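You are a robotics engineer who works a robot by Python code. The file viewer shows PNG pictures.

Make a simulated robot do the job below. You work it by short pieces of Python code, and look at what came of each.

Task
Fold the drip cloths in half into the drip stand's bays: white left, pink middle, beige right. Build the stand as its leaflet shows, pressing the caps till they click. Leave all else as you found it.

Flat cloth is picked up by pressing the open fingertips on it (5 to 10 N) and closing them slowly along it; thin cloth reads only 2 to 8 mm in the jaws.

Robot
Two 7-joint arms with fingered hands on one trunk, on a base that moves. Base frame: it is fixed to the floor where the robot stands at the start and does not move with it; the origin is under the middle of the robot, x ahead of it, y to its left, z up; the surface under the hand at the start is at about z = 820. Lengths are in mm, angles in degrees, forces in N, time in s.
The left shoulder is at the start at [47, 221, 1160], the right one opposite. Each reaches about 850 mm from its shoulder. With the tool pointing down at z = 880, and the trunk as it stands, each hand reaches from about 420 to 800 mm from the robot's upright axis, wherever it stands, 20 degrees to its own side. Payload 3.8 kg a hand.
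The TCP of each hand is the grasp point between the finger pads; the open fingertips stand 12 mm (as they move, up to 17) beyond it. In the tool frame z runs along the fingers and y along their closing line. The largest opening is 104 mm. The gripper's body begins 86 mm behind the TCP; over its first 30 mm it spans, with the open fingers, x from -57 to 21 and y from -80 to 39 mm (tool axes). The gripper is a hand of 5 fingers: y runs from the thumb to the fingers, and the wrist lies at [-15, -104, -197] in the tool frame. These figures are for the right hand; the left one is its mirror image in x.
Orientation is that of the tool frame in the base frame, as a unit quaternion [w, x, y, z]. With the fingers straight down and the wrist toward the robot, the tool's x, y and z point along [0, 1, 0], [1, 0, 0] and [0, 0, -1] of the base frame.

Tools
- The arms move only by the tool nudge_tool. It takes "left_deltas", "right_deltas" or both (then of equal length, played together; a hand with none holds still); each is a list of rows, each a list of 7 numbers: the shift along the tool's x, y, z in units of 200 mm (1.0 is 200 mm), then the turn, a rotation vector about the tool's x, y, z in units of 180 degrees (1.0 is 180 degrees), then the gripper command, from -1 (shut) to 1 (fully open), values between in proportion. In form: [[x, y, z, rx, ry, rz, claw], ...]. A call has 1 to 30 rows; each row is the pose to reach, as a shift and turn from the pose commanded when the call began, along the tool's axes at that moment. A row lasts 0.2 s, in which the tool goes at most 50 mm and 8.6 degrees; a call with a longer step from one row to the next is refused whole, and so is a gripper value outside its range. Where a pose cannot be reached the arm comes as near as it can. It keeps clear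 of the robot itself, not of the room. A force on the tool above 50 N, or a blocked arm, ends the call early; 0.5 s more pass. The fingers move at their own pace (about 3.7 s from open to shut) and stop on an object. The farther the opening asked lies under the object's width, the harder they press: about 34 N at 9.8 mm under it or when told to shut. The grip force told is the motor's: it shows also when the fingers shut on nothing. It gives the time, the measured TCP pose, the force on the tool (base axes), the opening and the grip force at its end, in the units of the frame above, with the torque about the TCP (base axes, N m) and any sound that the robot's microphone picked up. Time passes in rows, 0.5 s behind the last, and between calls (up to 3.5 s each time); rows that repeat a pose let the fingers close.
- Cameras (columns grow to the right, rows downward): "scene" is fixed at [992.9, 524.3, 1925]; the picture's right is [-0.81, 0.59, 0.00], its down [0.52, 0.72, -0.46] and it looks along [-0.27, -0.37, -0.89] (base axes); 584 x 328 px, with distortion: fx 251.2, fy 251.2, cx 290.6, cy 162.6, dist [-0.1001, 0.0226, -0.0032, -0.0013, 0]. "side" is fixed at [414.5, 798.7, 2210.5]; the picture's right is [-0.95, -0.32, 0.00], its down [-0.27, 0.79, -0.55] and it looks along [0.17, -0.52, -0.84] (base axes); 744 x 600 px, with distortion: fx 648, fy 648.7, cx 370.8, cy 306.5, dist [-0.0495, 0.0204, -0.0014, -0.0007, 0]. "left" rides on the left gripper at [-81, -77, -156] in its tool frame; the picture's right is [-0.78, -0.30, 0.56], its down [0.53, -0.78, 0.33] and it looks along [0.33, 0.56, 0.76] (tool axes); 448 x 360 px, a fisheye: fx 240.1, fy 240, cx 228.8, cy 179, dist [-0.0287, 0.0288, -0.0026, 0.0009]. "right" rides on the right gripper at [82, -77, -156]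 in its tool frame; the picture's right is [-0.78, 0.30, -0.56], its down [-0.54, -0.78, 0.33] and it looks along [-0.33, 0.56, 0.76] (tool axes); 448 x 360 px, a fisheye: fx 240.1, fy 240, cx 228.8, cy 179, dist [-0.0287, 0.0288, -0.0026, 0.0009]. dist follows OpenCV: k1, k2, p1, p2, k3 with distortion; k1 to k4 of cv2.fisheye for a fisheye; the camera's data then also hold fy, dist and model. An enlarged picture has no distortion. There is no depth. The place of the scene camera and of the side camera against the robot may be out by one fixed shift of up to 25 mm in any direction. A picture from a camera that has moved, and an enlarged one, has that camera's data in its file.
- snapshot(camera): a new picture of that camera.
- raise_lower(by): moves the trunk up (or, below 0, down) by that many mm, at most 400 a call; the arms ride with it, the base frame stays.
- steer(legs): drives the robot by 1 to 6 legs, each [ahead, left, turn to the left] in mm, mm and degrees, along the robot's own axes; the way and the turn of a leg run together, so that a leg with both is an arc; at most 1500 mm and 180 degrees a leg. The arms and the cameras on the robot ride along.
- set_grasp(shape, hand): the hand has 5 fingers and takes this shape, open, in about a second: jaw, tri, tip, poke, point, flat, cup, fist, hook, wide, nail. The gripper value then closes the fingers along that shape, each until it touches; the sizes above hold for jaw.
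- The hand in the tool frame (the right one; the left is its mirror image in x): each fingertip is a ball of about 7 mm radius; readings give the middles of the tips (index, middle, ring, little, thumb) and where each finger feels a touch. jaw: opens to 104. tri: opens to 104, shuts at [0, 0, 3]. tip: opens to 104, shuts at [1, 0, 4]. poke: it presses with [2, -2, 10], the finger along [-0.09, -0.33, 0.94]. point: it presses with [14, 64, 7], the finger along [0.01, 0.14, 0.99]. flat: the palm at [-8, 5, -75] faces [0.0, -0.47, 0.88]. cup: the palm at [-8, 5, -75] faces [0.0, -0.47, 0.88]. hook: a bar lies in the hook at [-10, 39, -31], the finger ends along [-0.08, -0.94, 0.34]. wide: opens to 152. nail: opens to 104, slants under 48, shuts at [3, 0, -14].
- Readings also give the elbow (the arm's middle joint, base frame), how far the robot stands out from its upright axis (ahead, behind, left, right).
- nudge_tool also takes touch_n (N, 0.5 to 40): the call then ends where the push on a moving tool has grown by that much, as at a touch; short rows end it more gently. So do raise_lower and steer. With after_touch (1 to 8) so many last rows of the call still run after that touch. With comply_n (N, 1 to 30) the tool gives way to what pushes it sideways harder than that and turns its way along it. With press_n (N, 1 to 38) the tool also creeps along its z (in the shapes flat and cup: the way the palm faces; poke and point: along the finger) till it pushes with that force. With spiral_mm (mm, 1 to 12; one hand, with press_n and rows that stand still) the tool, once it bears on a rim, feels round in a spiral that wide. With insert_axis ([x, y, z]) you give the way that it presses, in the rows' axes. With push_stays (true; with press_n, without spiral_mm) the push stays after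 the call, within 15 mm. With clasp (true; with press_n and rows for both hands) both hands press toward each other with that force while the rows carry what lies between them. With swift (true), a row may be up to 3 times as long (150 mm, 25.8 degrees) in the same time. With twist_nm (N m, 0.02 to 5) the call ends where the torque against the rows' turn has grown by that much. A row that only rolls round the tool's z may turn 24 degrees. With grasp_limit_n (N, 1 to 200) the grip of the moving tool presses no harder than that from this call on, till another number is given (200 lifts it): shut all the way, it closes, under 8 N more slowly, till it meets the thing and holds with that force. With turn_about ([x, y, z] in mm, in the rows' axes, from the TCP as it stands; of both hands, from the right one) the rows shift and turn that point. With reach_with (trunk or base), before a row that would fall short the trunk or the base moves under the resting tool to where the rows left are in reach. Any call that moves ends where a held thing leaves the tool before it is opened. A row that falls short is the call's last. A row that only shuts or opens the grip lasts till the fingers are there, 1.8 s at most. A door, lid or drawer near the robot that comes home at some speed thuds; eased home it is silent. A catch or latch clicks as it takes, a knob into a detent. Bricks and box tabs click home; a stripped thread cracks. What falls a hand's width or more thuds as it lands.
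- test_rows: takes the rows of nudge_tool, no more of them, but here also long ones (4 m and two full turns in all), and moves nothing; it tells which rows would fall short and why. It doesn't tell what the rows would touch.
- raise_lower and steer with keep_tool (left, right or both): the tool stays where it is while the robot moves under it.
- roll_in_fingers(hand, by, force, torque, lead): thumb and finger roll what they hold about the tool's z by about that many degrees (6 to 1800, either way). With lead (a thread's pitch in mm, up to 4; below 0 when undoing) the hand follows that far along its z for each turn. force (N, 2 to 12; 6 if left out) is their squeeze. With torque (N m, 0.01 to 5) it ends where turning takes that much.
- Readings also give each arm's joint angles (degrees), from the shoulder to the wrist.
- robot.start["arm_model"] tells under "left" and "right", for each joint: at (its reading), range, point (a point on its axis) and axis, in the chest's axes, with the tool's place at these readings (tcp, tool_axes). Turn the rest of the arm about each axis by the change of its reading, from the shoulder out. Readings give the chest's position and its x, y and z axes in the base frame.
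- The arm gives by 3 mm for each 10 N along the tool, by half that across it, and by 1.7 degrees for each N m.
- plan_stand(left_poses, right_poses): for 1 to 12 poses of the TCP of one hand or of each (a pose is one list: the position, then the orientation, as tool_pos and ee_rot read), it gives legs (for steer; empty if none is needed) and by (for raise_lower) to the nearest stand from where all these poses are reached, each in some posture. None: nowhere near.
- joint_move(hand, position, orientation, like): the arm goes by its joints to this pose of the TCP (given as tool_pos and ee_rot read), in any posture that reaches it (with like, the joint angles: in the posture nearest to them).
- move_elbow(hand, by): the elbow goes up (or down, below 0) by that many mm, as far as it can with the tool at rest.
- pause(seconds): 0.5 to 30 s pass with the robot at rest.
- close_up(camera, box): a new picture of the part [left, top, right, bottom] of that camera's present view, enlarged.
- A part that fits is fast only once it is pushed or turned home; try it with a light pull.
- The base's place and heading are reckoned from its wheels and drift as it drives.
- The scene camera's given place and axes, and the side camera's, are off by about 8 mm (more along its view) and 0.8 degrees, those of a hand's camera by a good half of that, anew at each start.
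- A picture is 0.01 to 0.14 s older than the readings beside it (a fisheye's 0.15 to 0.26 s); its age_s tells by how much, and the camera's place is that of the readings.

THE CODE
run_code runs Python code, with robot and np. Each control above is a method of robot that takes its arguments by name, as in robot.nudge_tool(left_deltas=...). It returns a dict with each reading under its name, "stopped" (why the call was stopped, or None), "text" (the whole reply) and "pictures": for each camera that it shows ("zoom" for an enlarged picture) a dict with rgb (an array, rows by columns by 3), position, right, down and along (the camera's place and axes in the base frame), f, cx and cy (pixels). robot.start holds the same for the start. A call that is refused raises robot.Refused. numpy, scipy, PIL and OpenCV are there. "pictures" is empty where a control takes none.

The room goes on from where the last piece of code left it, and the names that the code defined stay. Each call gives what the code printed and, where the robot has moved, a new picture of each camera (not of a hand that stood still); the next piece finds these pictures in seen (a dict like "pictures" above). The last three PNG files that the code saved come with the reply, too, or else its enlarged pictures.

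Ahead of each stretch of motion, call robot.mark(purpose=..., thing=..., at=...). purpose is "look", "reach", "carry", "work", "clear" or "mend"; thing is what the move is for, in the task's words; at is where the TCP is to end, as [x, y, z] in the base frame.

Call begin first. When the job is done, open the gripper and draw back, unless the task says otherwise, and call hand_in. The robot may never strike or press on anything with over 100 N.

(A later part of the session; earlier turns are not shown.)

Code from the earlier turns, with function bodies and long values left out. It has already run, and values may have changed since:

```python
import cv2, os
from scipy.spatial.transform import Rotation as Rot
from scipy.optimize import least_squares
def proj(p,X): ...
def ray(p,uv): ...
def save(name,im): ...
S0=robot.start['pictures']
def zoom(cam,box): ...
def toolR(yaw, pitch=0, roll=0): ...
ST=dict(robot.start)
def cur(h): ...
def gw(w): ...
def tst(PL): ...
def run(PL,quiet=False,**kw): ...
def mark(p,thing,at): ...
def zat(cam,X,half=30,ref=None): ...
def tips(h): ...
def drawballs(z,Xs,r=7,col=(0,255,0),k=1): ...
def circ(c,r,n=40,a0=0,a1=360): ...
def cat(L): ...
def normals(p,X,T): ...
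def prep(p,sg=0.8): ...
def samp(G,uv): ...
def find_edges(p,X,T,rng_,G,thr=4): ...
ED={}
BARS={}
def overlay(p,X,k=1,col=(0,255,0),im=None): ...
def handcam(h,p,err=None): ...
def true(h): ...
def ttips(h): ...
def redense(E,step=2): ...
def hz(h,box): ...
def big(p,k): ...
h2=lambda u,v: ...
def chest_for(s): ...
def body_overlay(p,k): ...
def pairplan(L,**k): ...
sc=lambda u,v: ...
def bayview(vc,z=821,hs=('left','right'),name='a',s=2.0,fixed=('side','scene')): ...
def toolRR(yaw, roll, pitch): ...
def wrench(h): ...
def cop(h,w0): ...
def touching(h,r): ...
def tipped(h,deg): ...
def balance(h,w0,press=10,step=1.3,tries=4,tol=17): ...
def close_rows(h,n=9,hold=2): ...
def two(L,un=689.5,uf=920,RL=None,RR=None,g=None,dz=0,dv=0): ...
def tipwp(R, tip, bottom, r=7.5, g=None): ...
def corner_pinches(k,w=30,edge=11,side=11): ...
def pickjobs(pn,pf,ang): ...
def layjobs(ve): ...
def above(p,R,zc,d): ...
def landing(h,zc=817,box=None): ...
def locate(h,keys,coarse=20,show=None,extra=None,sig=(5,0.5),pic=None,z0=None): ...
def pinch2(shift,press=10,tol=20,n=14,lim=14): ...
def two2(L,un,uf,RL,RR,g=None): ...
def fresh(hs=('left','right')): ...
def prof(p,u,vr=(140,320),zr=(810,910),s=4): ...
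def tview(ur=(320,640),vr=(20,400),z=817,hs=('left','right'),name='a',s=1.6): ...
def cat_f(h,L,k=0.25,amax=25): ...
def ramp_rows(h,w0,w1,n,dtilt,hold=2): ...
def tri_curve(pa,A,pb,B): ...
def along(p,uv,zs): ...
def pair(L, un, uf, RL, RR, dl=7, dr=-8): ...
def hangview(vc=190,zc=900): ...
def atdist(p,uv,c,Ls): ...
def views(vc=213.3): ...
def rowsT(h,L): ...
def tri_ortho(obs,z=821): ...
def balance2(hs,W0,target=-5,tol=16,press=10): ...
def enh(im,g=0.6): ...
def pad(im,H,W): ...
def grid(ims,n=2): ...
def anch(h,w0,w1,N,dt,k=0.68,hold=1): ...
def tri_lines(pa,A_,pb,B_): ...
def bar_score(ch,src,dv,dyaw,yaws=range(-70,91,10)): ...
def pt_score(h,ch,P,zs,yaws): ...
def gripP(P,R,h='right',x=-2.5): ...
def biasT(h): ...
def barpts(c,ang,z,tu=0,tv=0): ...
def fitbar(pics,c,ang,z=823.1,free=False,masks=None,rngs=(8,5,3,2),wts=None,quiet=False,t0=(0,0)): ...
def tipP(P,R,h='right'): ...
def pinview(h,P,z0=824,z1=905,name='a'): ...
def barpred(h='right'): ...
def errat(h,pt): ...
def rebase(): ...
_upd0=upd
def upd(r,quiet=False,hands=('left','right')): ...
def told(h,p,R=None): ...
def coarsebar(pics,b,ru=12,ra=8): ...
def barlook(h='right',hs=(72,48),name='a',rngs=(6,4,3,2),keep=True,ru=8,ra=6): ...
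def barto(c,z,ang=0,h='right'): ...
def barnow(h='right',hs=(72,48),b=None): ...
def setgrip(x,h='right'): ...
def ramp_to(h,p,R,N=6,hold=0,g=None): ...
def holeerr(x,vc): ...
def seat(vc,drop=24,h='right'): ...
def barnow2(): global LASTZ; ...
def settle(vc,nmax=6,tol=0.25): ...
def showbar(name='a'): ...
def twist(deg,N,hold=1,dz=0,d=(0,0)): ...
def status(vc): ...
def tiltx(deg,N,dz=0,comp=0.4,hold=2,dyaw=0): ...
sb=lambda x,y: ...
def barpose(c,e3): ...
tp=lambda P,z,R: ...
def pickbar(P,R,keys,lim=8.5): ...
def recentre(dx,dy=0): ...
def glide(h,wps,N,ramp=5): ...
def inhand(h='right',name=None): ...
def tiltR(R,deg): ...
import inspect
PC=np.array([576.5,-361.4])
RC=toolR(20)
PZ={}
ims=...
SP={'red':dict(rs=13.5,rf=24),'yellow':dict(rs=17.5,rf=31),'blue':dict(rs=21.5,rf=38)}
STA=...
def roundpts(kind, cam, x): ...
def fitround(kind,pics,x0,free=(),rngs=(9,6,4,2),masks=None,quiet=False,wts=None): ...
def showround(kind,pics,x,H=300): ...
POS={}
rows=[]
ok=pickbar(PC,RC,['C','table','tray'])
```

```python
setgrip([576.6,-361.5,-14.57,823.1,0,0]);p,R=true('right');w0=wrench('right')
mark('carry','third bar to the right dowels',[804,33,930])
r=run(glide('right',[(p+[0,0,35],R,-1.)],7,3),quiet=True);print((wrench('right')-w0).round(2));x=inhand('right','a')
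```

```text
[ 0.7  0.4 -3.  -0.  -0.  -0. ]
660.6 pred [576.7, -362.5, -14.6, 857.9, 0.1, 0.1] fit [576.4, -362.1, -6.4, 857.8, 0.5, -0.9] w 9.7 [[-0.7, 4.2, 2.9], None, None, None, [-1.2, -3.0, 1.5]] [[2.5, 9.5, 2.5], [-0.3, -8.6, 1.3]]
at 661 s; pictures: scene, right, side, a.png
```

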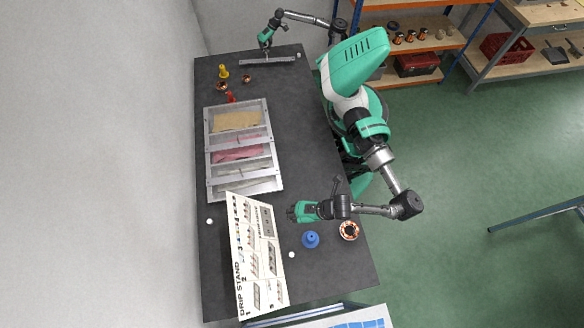

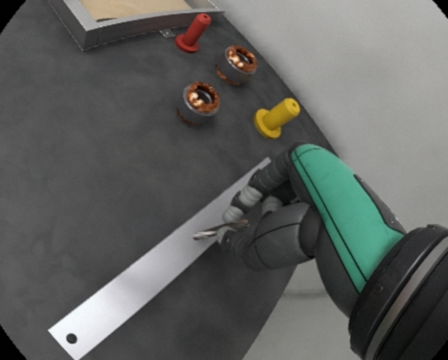

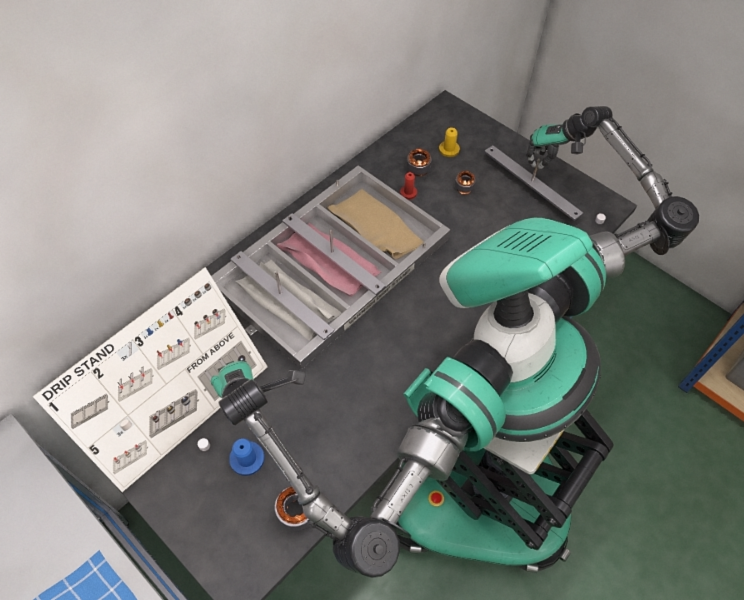

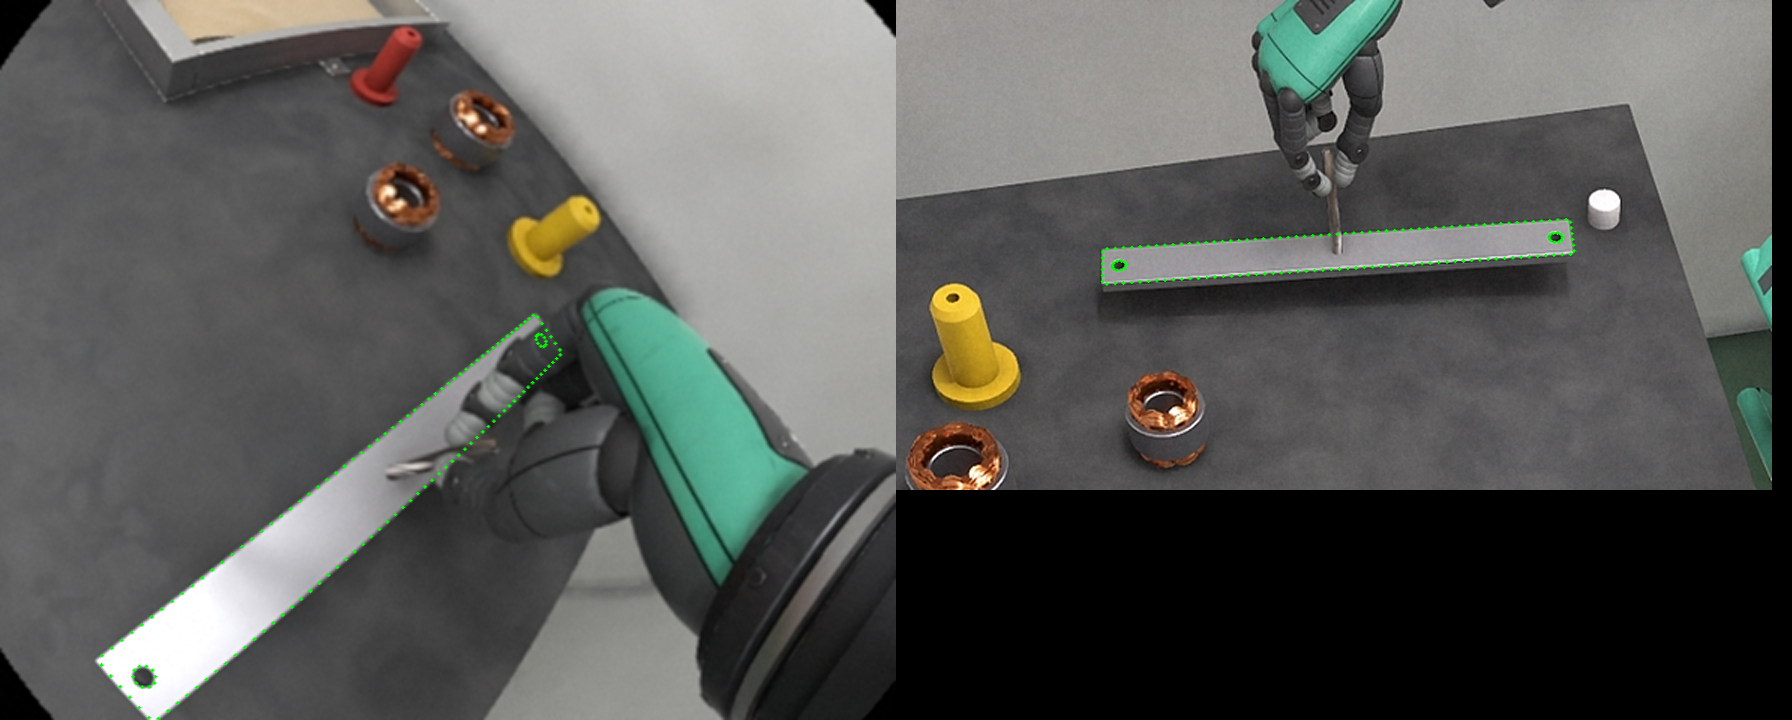

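```python
setgrip(x)
for i in range(2):
    upd(robot.pause(seconds=0.5),True);x=inhand('right');setgrip(x)
pinview('right',x[:2],x[3],x[3]+86)
```

```text
661.1 pred [576.4, -362.2, -6.4, 857.7, 0.5, -0.9] fit [575.8, -362.3, -5.7, 857.6, 0.3, -0.8] w 9.7 [[0.0, 4.6, 3.0], None, None, None, [-0.6, -2.9, 1.7]] [[2.5, 9.5, 2.5], [-0.3, -8.6, 1.3]]
661.6 pred [575.9, -362.2, -5.7, 857.6, 0.3, -0.8] fit [575.0, -363.2, -5.3, 854.9, -1.8, 0.3] w 9.7 [[0.8, 4.1, 2.7], None, None, None, [-0.3, -3.0, 2.2]] [[2.5, 9.5, 2.5], [1.9, -8.8, 1.0]]
at 662 s; pictures: scene, side, a.png
```

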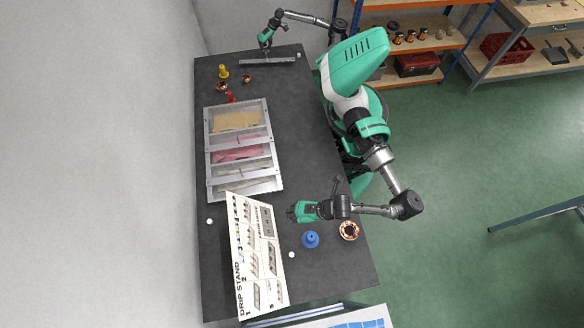

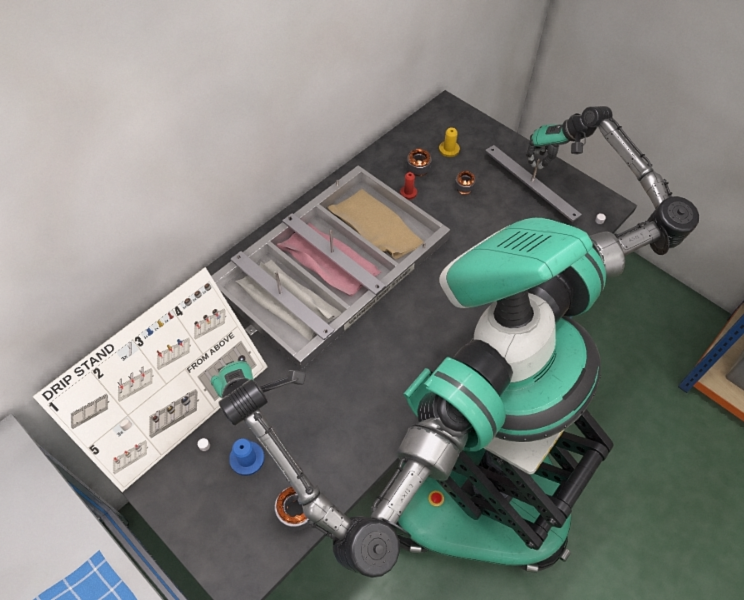

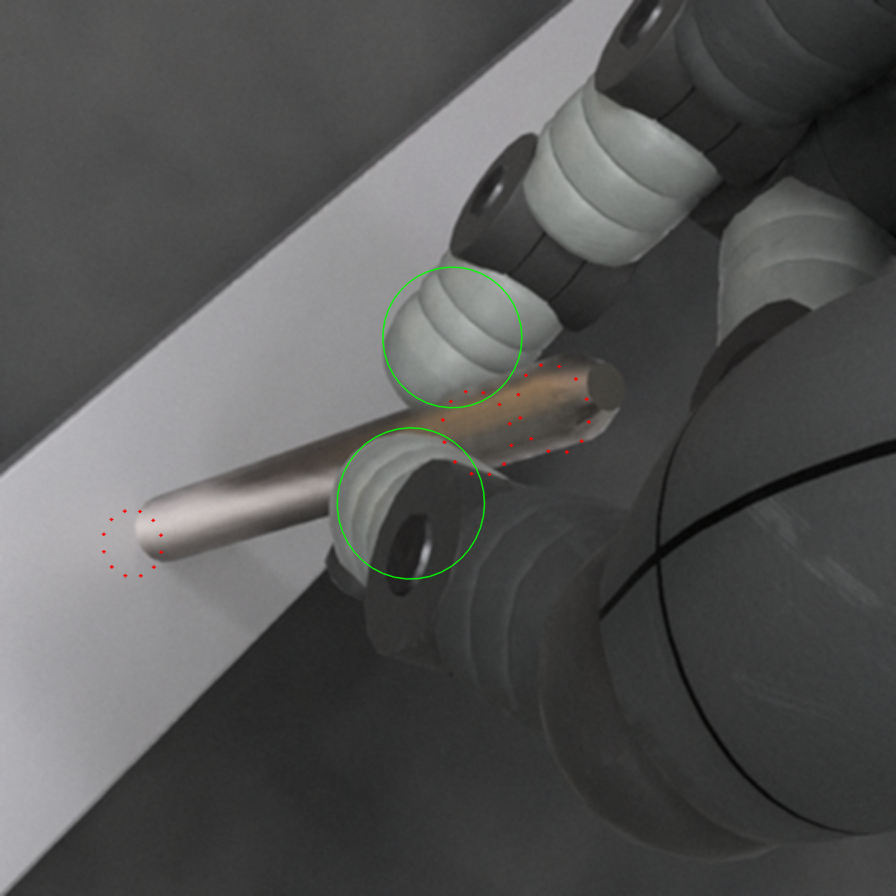

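```python
setgrip([576.0,-362.2,-5.6,857.6,0.2,-0.6])
Rf=toolR(26)
W=[(np.array([581,-325,953.]),toolR(22),-1.),(np.array([590,-210,961.]),toolR(26),-1.),(np.array([600,-100,961.]),toolR(29),-1.),(np.array([628,-33,961.]),toolR(29),-1.),(np.array([705,12,961.]),toolR(27),-1.),(np.array([804,33,961.]),tiltR(Rf,-7),-1.)]
PL=glide('right',W,48,7)
if tst(PL):
    r=run(PL);locate('right',['tray'],8);x=barpred();
    b=barpred();Xc=b[[0,1,3]];za=zat('side',Xc,72,S0['side']);zb=zat('scene',Xc,48,S0['scene']);b=coarsebar([za,zb],b,8,10);setgrip(b);x=status(33);showbar('a');print(ST['right_touch'])
```

```text
test 48 rows: every row is in reach
t 662.5 stopped stopped in row 3 (right hand): the held thing left the tool; the commanded pose is now the measured one base [203.7 207.2] 5.4
  right [ 593.9 -339.9  928.3] yaw 21.2 z [-0.0, -0.006, -1.0] F [ 5.5 -1.6  1.6] w 0.0 gf 1.2 q [100, 122, -76, 101, 116, -70, -39] el [ 197. -279. 1070.]
  >> stopped in row 3 (right hand): the held thing left the tool; the commanded pose is now the measured one
right err [-17.5 -21.7  -0.8] [0.01, -0.1, -1.37] pts 93 / 146 med px 0.08 true [ 576.4 -361.6  927.5]
662.5 [574.79, -349.85, -1.05, 862.42, 0.15, 1.0] [[-229.2, -379.9], [-229.2, -385.8]] F [5.5, -1.6, 1.6] w 0.0 handyaw 19.9 [[1.1, 8.7, 3.4], [0.5, -6.8, 3.8]]
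[[0.8, 4.1, 2.7], None, None, None, [-0.3, -3.0, 2.2]]
at 662 s; pictures: scene, right, side, a.png
```

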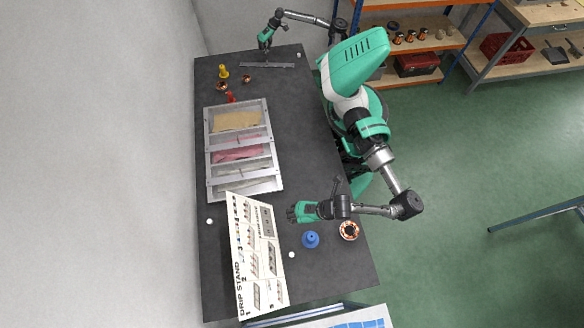

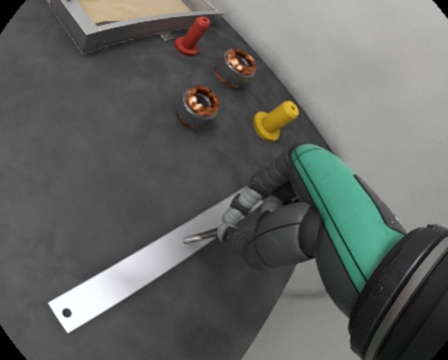

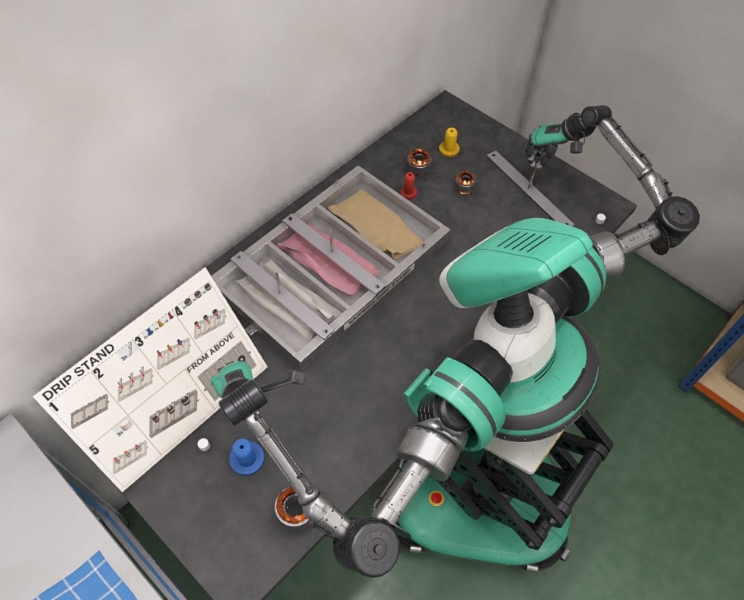

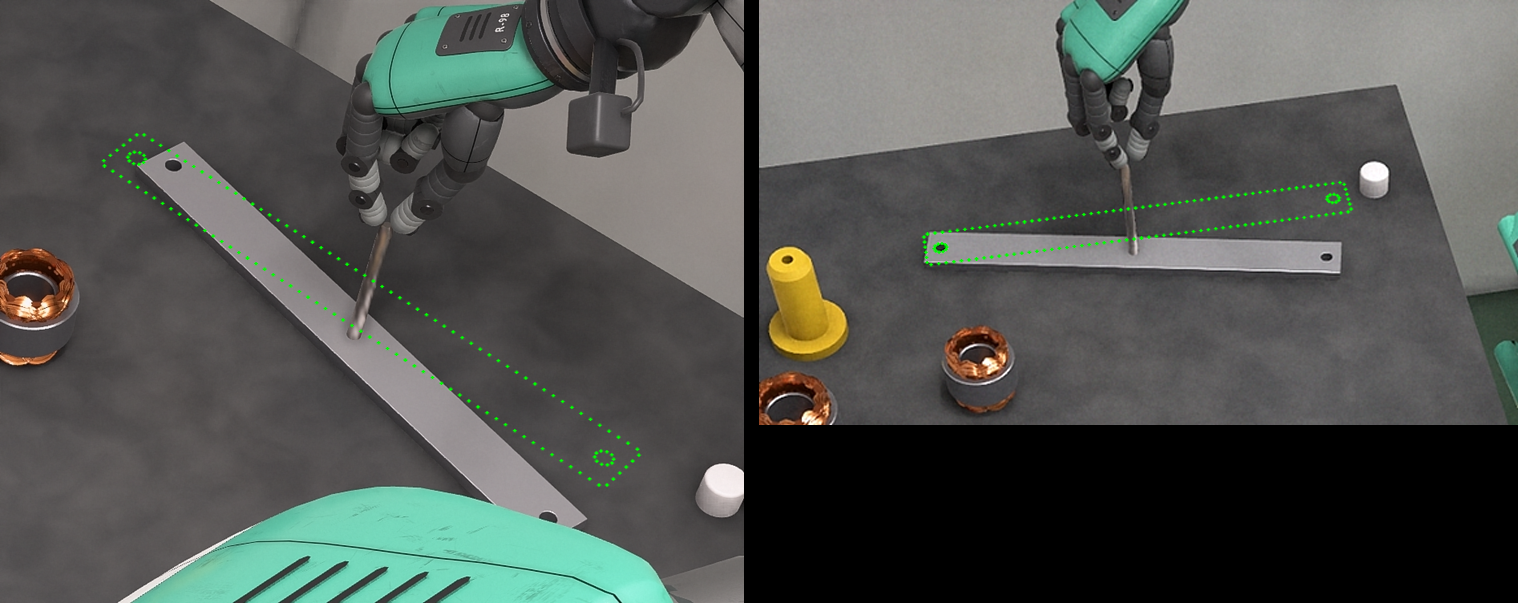

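```python
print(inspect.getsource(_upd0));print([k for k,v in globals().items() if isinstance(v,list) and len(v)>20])
Xc=np.array([574,-358,823.1]);za=zat('side',Xc,72,S0['side']);zb=zat('scene',Xc,48,S0['scene'])
b=coarsebar([za,zb],np.array([574,-358,-14,823.1,0,0]),10,4);x=fitbar([za,zb],b[:2],b[2]);X=barpts(x[:2],*x[2:])[0];save('a',grid([overlay(za,X),overlay(zb,X,1.3)]))
p,R=true('right');print(R.T@(np.r_[x[:2],900]-p));print(r['text'])
```

```text
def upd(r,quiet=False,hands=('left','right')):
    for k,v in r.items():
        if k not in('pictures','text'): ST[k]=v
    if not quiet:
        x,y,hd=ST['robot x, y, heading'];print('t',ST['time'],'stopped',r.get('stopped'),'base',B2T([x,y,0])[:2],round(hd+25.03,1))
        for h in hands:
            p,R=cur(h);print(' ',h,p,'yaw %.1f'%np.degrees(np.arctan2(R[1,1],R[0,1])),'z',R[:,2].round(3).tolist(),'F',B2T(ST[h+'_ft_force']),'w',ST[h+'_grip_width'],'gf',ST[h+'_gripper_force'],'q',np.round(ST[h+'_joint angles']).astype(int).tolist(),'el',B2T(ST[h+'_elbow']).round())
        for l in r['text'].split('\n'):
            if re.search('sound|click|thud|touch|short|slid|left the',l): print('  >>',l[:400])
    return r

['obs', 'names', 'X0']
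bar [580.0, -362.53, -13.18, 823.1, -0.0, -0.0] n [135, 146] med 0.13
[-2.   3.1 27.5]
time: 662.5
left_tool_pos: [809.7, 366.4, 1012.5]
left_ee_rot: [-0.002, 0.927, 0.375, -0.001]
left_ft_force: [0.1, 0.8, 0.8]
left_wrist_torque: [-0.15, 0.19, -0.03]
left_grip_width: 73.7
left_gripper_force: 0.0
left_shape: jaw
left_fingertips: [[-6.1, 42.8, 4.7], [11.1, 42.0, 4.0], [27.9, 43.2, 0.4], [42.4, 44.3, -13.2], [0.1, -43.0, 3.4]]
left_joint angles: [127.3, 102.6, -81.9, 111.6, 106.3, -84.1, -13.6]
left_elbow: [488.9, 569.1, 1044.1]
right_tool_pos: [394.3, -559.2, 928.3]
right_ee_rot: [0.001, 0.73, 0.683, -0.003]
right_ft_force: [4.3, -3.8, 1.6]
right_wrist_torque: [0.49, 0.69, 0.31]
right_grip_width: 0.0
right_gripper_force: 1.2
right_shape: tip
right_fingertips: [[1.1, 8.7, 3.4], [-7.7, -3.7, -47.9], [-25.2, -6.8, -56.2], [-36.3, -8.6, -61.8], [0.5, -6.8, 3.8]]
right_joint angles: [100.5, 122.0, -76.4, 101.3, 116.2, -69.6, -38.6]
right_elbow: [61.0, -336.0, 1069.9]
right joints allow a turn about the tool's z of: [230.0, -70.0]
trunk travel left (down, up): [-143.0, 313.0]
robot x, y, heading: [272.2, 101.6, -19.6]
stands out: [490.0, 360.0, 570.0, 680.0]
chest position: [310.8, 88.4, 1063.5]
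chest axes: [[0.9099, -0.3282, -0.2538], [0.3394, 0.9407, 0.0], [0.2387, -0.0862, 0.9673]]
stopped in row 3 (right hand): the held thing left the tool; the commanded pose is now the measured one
at 662 s; pictures: a.png
```

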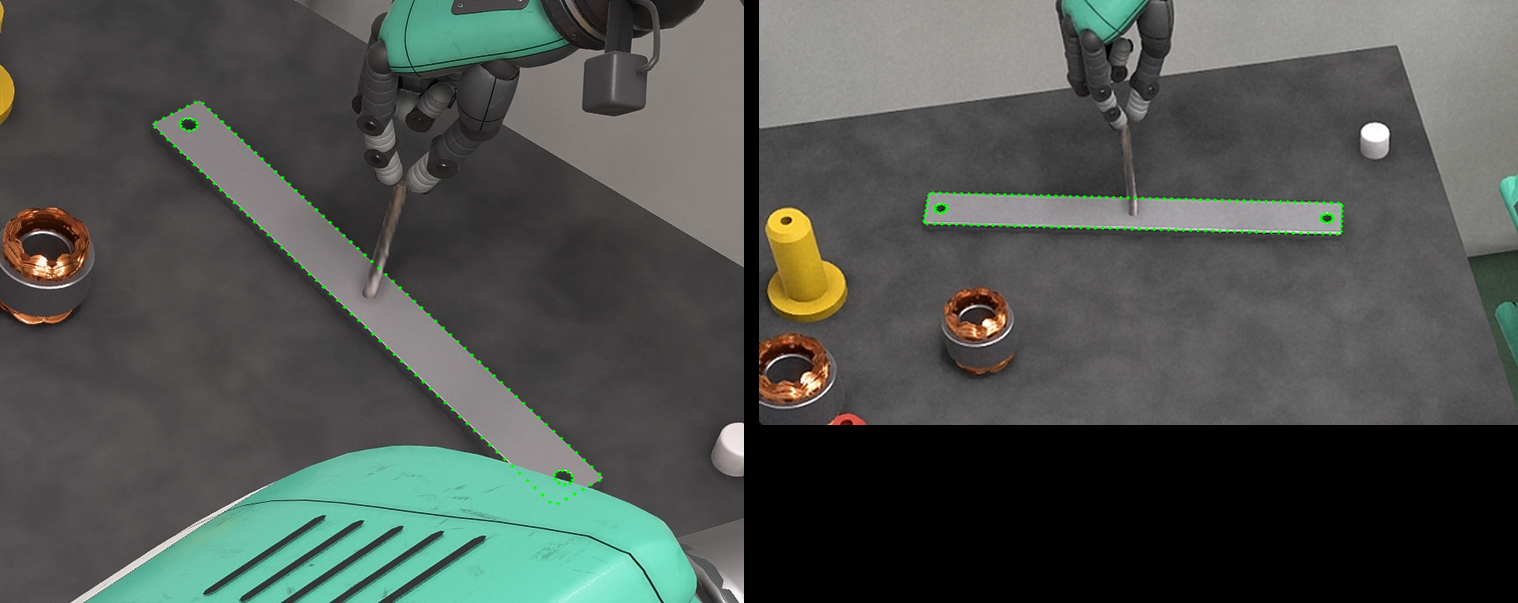

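```python
PC=x[:2].copy();BARS['C']=(np.r_[PC,823.1],x[2]);ED['C']=barpts(PC,x[2],823.1)
locate('right',['C','table','tray'],3)
Z=pinview('right',PC,823,909,'a');Zshut=Z
p,R=true('right');za=zat('side',p,14,S0['side']);zb=zat('scene',p,12,S0['scene'])
tt=ttips('right')[[0,4]];pin=np.vstack([circ((PC[0],PC[1],z),4,12)[0] for z in (897,909)])
save('b',np.hstack([cv2.resize(overlay(z,pin,1,(255,0,0),drawballs(z,tt)),(int(z['rgb'].shape[1]*600/z['rgb'].shape[0]),600)) for z in (za,zb)]))
```

```text
right err [-16.8 -20.5  -3.1] [0.18, -0.13, -1.38] pts 207 / 257 med px 0.1 true [ 577.1 -360.4  925.2]
at 662 s; pictures: a.png, b.png
```

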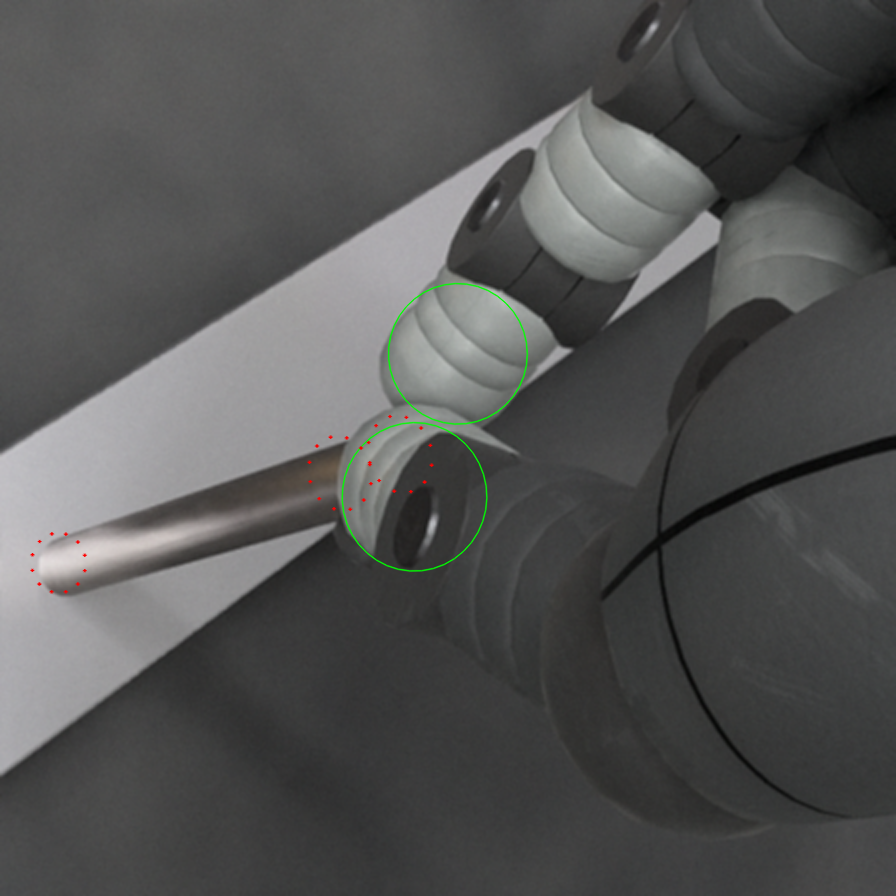

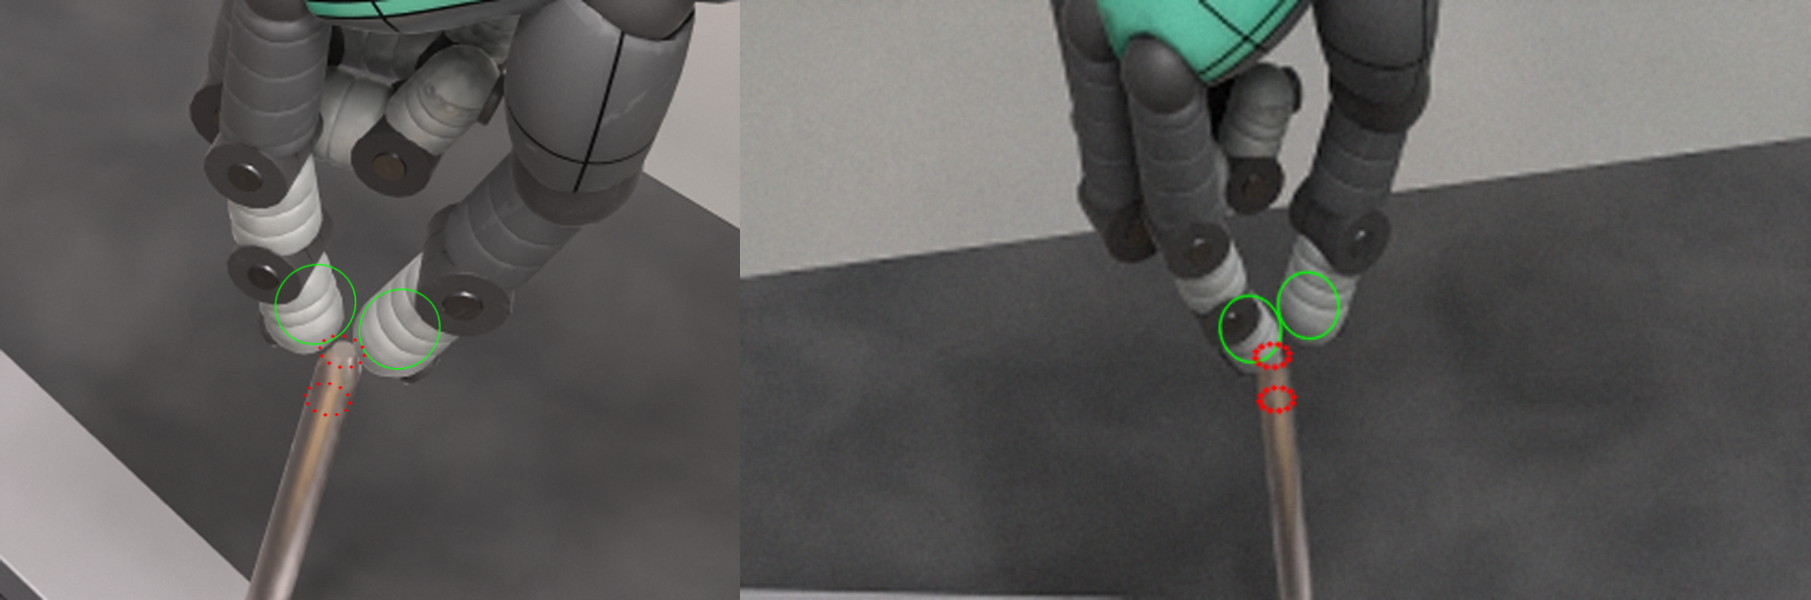

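```python
def totool(h,Z):
    p,R=true(h);q=dict(Z);q['position']=R.T@(Z['position']-p)
    for k in('right','down','along'): q[k]=R.T@Z[k]
    return q
Zt=totool('right',Zshut);d=ray(Zt,np.array([[(430+.5)/2-.5,(426+.5)/2-.5]]))[0];IDEAL=Zt['position']+d*(3-Zt['position'][2])/d[2];print('ideal',IDEAL.round(2))
def pinline(h,P,z0,z1,name=None,ideal=None):
    ideal=IDEAL if ideal is None else ideal
    Z=handcam(h,zoom(h,[180,175,280,275] if h=='right' else [177,175,277,275]));c=Z['position'];v=np.r_[P[:2]-c[:2],0];v/=np.linalg.norm(v);n=np.array([-v[1],v[0],0]);G=prep(Z,1.0);best=[]
    zs=np.linspace(z0+6,z1-10,40)
    for s in np.arange(-6,6.01,0.1):
        sc=0
        for sg in(-1,1):
            X=np.c_[np.tile(P[:2],(40,1)),zs]+n*(s+sg*4);uv,nn=normals(Z,X,np.tile([0,0,1.],(40,1)));sc+=np.minimum(np.sqrt(((samp(G,uv+nn)-samp(G,uv-nn))**2).mean(1)),20).sum()
        best.append((sc,s))
    s=max(best)[1];p,R=true(h);Q=np.r_[P[:2],p[2]-3]+n*s;I=p+R@ideal;off=(Q-I)@n;nt=R.T@n
    print('perp shift vs locate %.2f'%s,'off from ideal %.2f'%off,'n tool',nt.round(2).tolist(),'pin in tool',(R.T@(Q-p)).round(2).tolist())
    if name:
        im=drawballs(Z,[I],r=0.5,k=2);overlay(Z,np.vstack([np.c_[np.tile(P[:2],(40,1)),zs]+n*(s+sg*4) for sg in(-1,1)]+[circ((*(P[:2]+n[:2]*s),z),r_,12)[0] for z,r_ in((z0,4),(z1,2))]),2,(255,0,0),im);save(name,im)
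    return off,nt,R.T@(Q-p)
pinline('right',PC,823,909)
mark('mend','third bar that slipped out',np.r_[PC,886])
tq=lambda P,z,R,x=2.8,y=0.3:np.array([P[0],P[1],z])-R[:,0]*x-R[:,1]*y
p,R=true('right');p0,R0=cur('right')
L=[(p0,R0,gw(12))]+[(*told('right',tq(PC,z,RC),RC),gw(g)) for z,g in((925,22),(923,24),(917,24),(908,24),(898,24),(890,24),(886,24),(886,24))]
r=run({'right':L});pinline('right',PC,823,909,'a')
p,R=true('right');za=zat('side',p,14,S0['side']);zb=zat('scene',p,12,S0['scene'])
tt=ttips('right')[[0,4]];pin=np.vstack([circ((PC[0],PC[1],z),4,12)[0] for z in (883,909)])
save('b',np.hstack([cv2.resize(overlay(z,pin,1,(255,0,0),drawballs(z,tt)),(int(z['rgb'].shape[1]*600/z['rgb'].shape[0]),600)) for z in (za,zb)]));print(np.array(ST['right_fingertips'])[[0,4]])
```

```text
ideal [1.7 0.  3. ]
perp shift vs locate -0.70 off from ideal -2.32 n tool [0.66, 0.75, -0.0] pin in tool [-3.48, 1.47, 3.01]
t 664.9 stopped None base [203.7 207.2] 5.4
  right [ 597.4 -344.7  888.3] yaw 21.2 z [-0.001, -0.004, -1.0] F [ 5.7 -1.9  1.7] w 25.3 gf 0.1 q [100, 122, -83, 101, 116, -64, -42] el [ 199. -279. 1068.]
perp shift vs locate -3.30 off from ideal -2.16 n tool [0.68, 0.73, -0.0] pin in tool [0.54, -1.9, 3.0]
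[[ -0.2  19.3   3.9]
 [ -0.2 -18.8   4.1]]
at 665 s; pictures: scene, right, side, a.png, b.png
```

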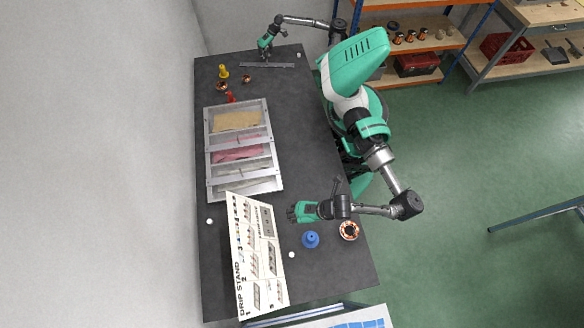

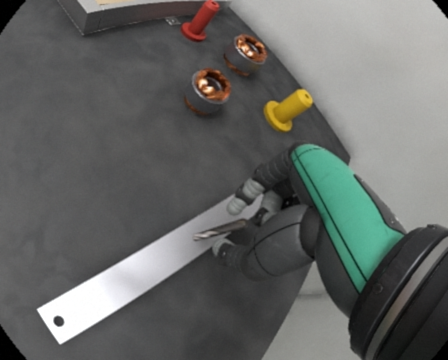

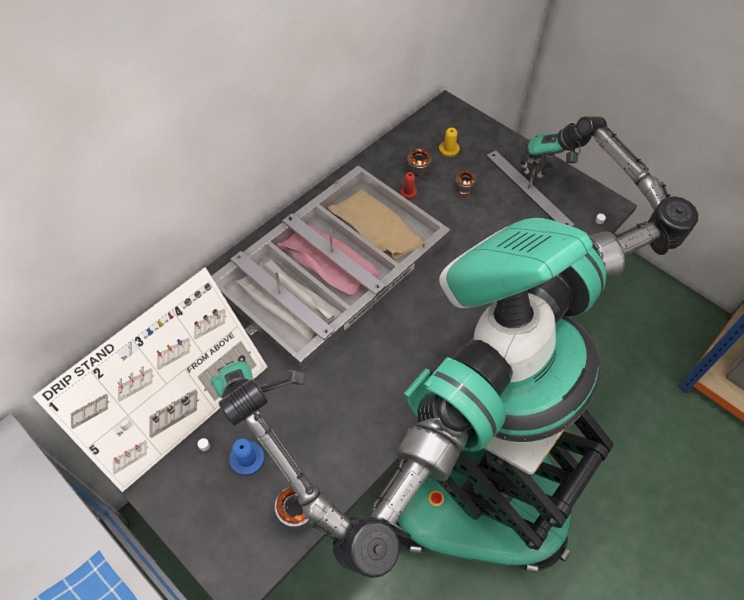

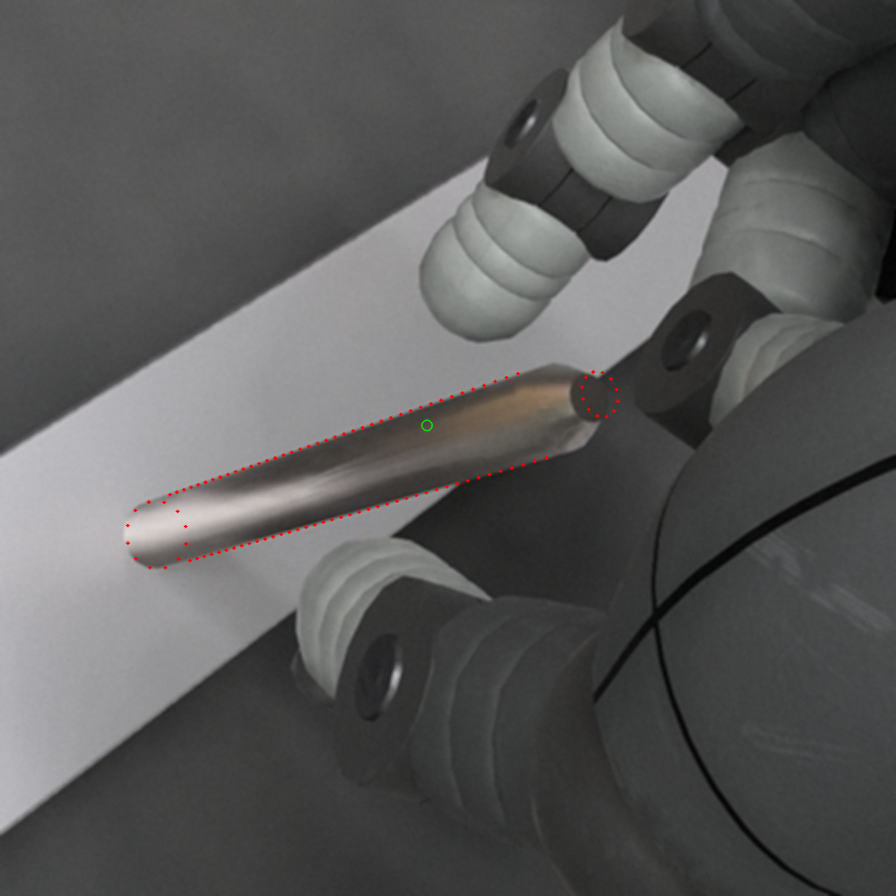

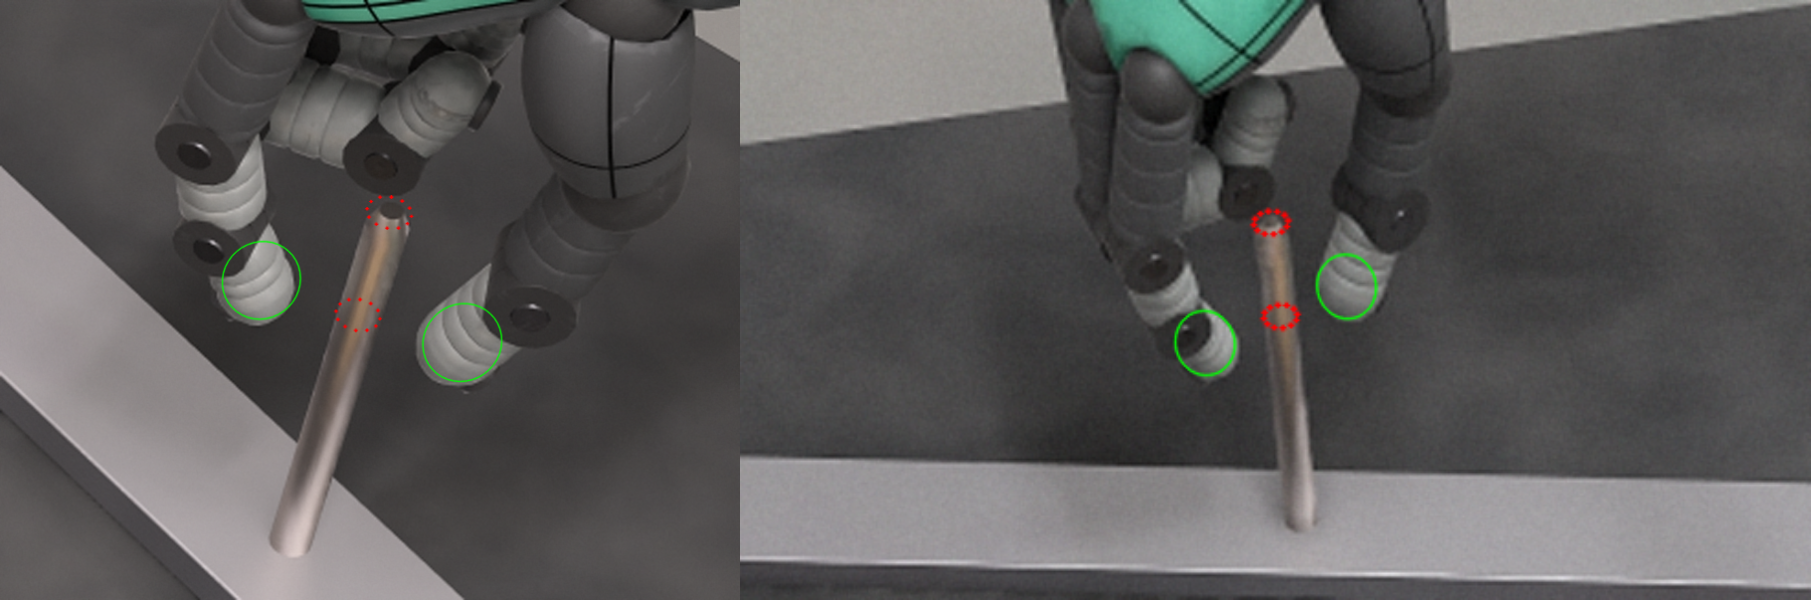

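```python
def shift(h,dx,dy,g,dz=0,hold=1,**kw):
    p0,R0=cur(h);d=R0[:,0]*dx+R0[:,1]*dy+[0,0,dz];L=[(p0+d*.5,R0,g),(p0+d,R0,g)];return run({h:L+[L[-1]]*hold},quiet=True,**kw)
def pinfix(name='b',P=None):
    p,R=true('right');za=zat('side',p,14,S0['side']);zb=zat('scene',p,12,S0['scene'])
    tt=ttips('right')[[0,4]];pin=np.vstack([circ((P[0],P[1],z),4,12)[0] for z in (p[2]-3,909)])
    save(name,np.hstack([cv2.resize(overlay(z,pin,1,(255,0,0),drawballs(z,tt)),(int(z['rgb'].shape[1]*600/z['rgb'].shape[0]),600)) for z in (za,zb)]));print(np.array(ST['right_fingertips'])[[0,4]])
print(cur('right')[0]);shift('right',-2.2,-0.8,gw(17));print(cur('right')[0]);pinline('right',PC,823,909,'a');pinfix('b',PC)
```

```text
[ 597.4 -344.7  888.3]
[ 597.1 -347.1  888.7]
perp shift vs locate -3.00 off from ideal 0.37 n tool [0.7, 0.72, -0.0] pin in tool [2.79, -0.59, 2.99]
[[  0.8  15.5   2.5]
 [  0.1 -14.8   2.4]]
at 666 s; pictures: scene, right, side, a.png, b.png
```

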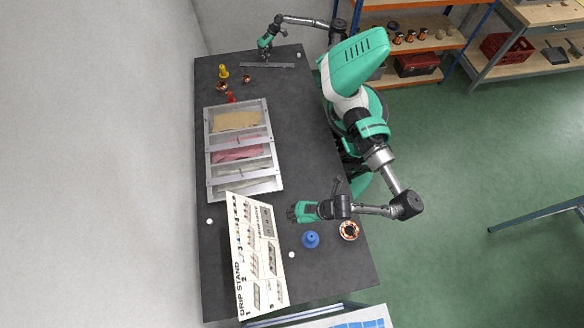

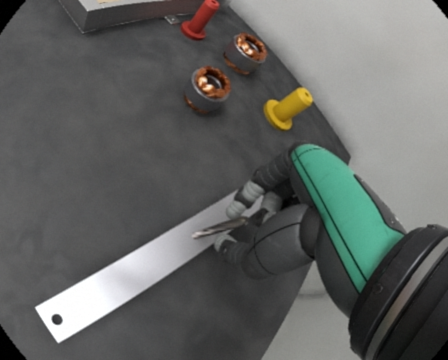

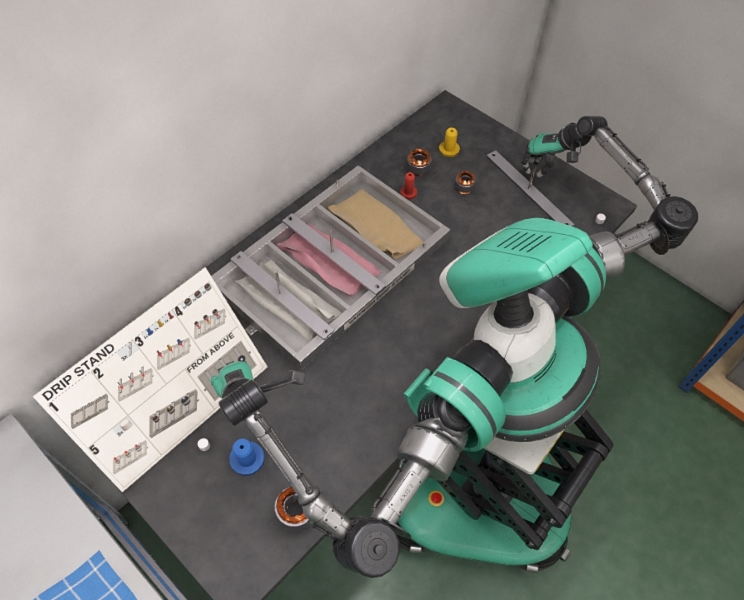

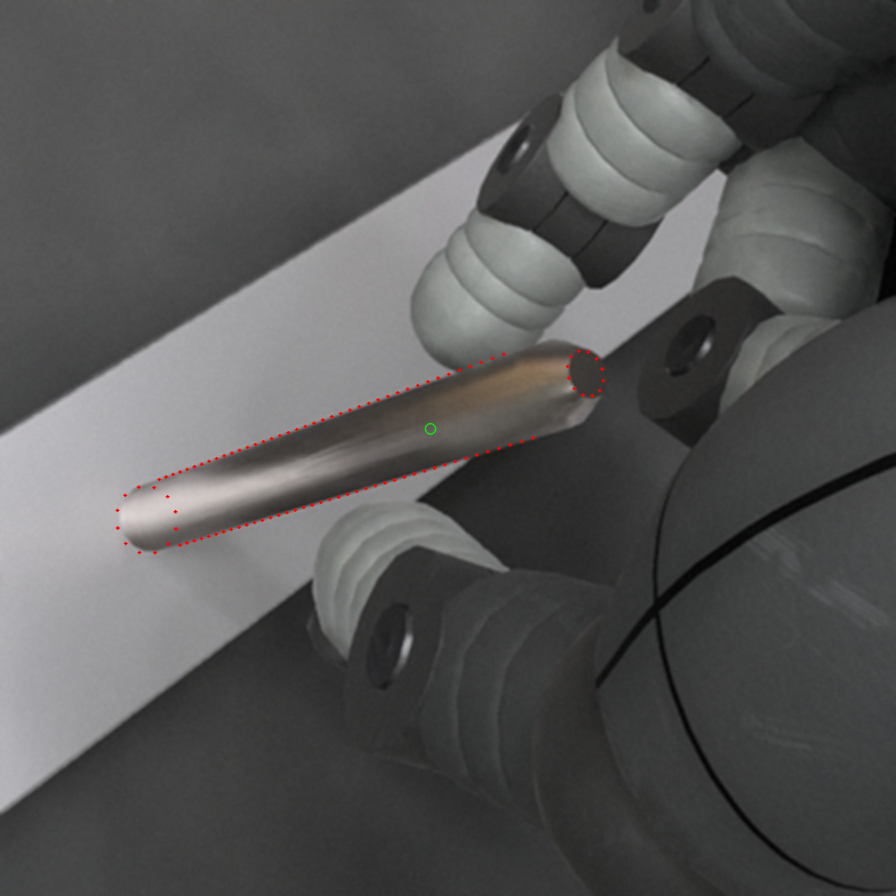

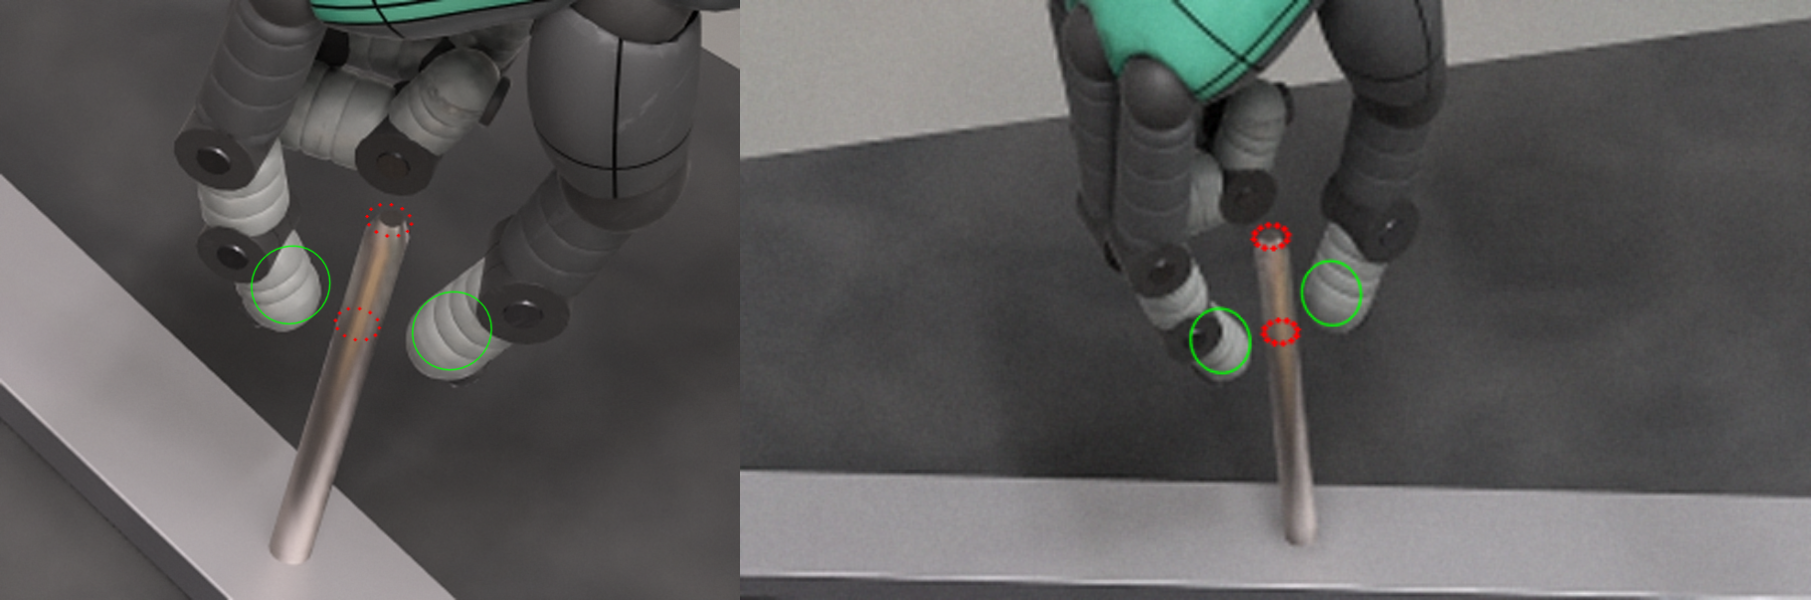

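```python
p0,R0=cur('right');rows=[(p0,R0,float(g)) for g in np.linspace(gw(14),-1,5)];rows+=[rows[-1]]*3
r=run({'right':rows},grasp_limit_n=8.5);print(np.array(ST['right_fingertips'])[[0,4]].tolist());pinline('right',PC,823,909,'a')
```

```text
t 668.2 stopped None base [203.7 207.2] 5.4
  right [ 597.5 -347.3  888.9] yaw 21.2 z [-0.0, -0.006, -1.0] F [ 5.9 -2.3  1.4] w 10.1 gf 8.7 q [100, 122, -83, 100, 116, -64, -42] el [ 199. -279. 1068.]
  >> right_touch: [[2.0, 4.0, 3.2], -, -, -, [2.0, -4.1, 1.6]]
[[2.6, 9.0, 2.4], [-0.3, -8.8, 2.0]]
perp shift vs locate -3.00 off from ideal 0.47 n tool [0.7, 0.72, -0.0] pin in tool [3.18, -0.81, 2.99]
at 668 s; pictures: scene, right, side, a.png
```

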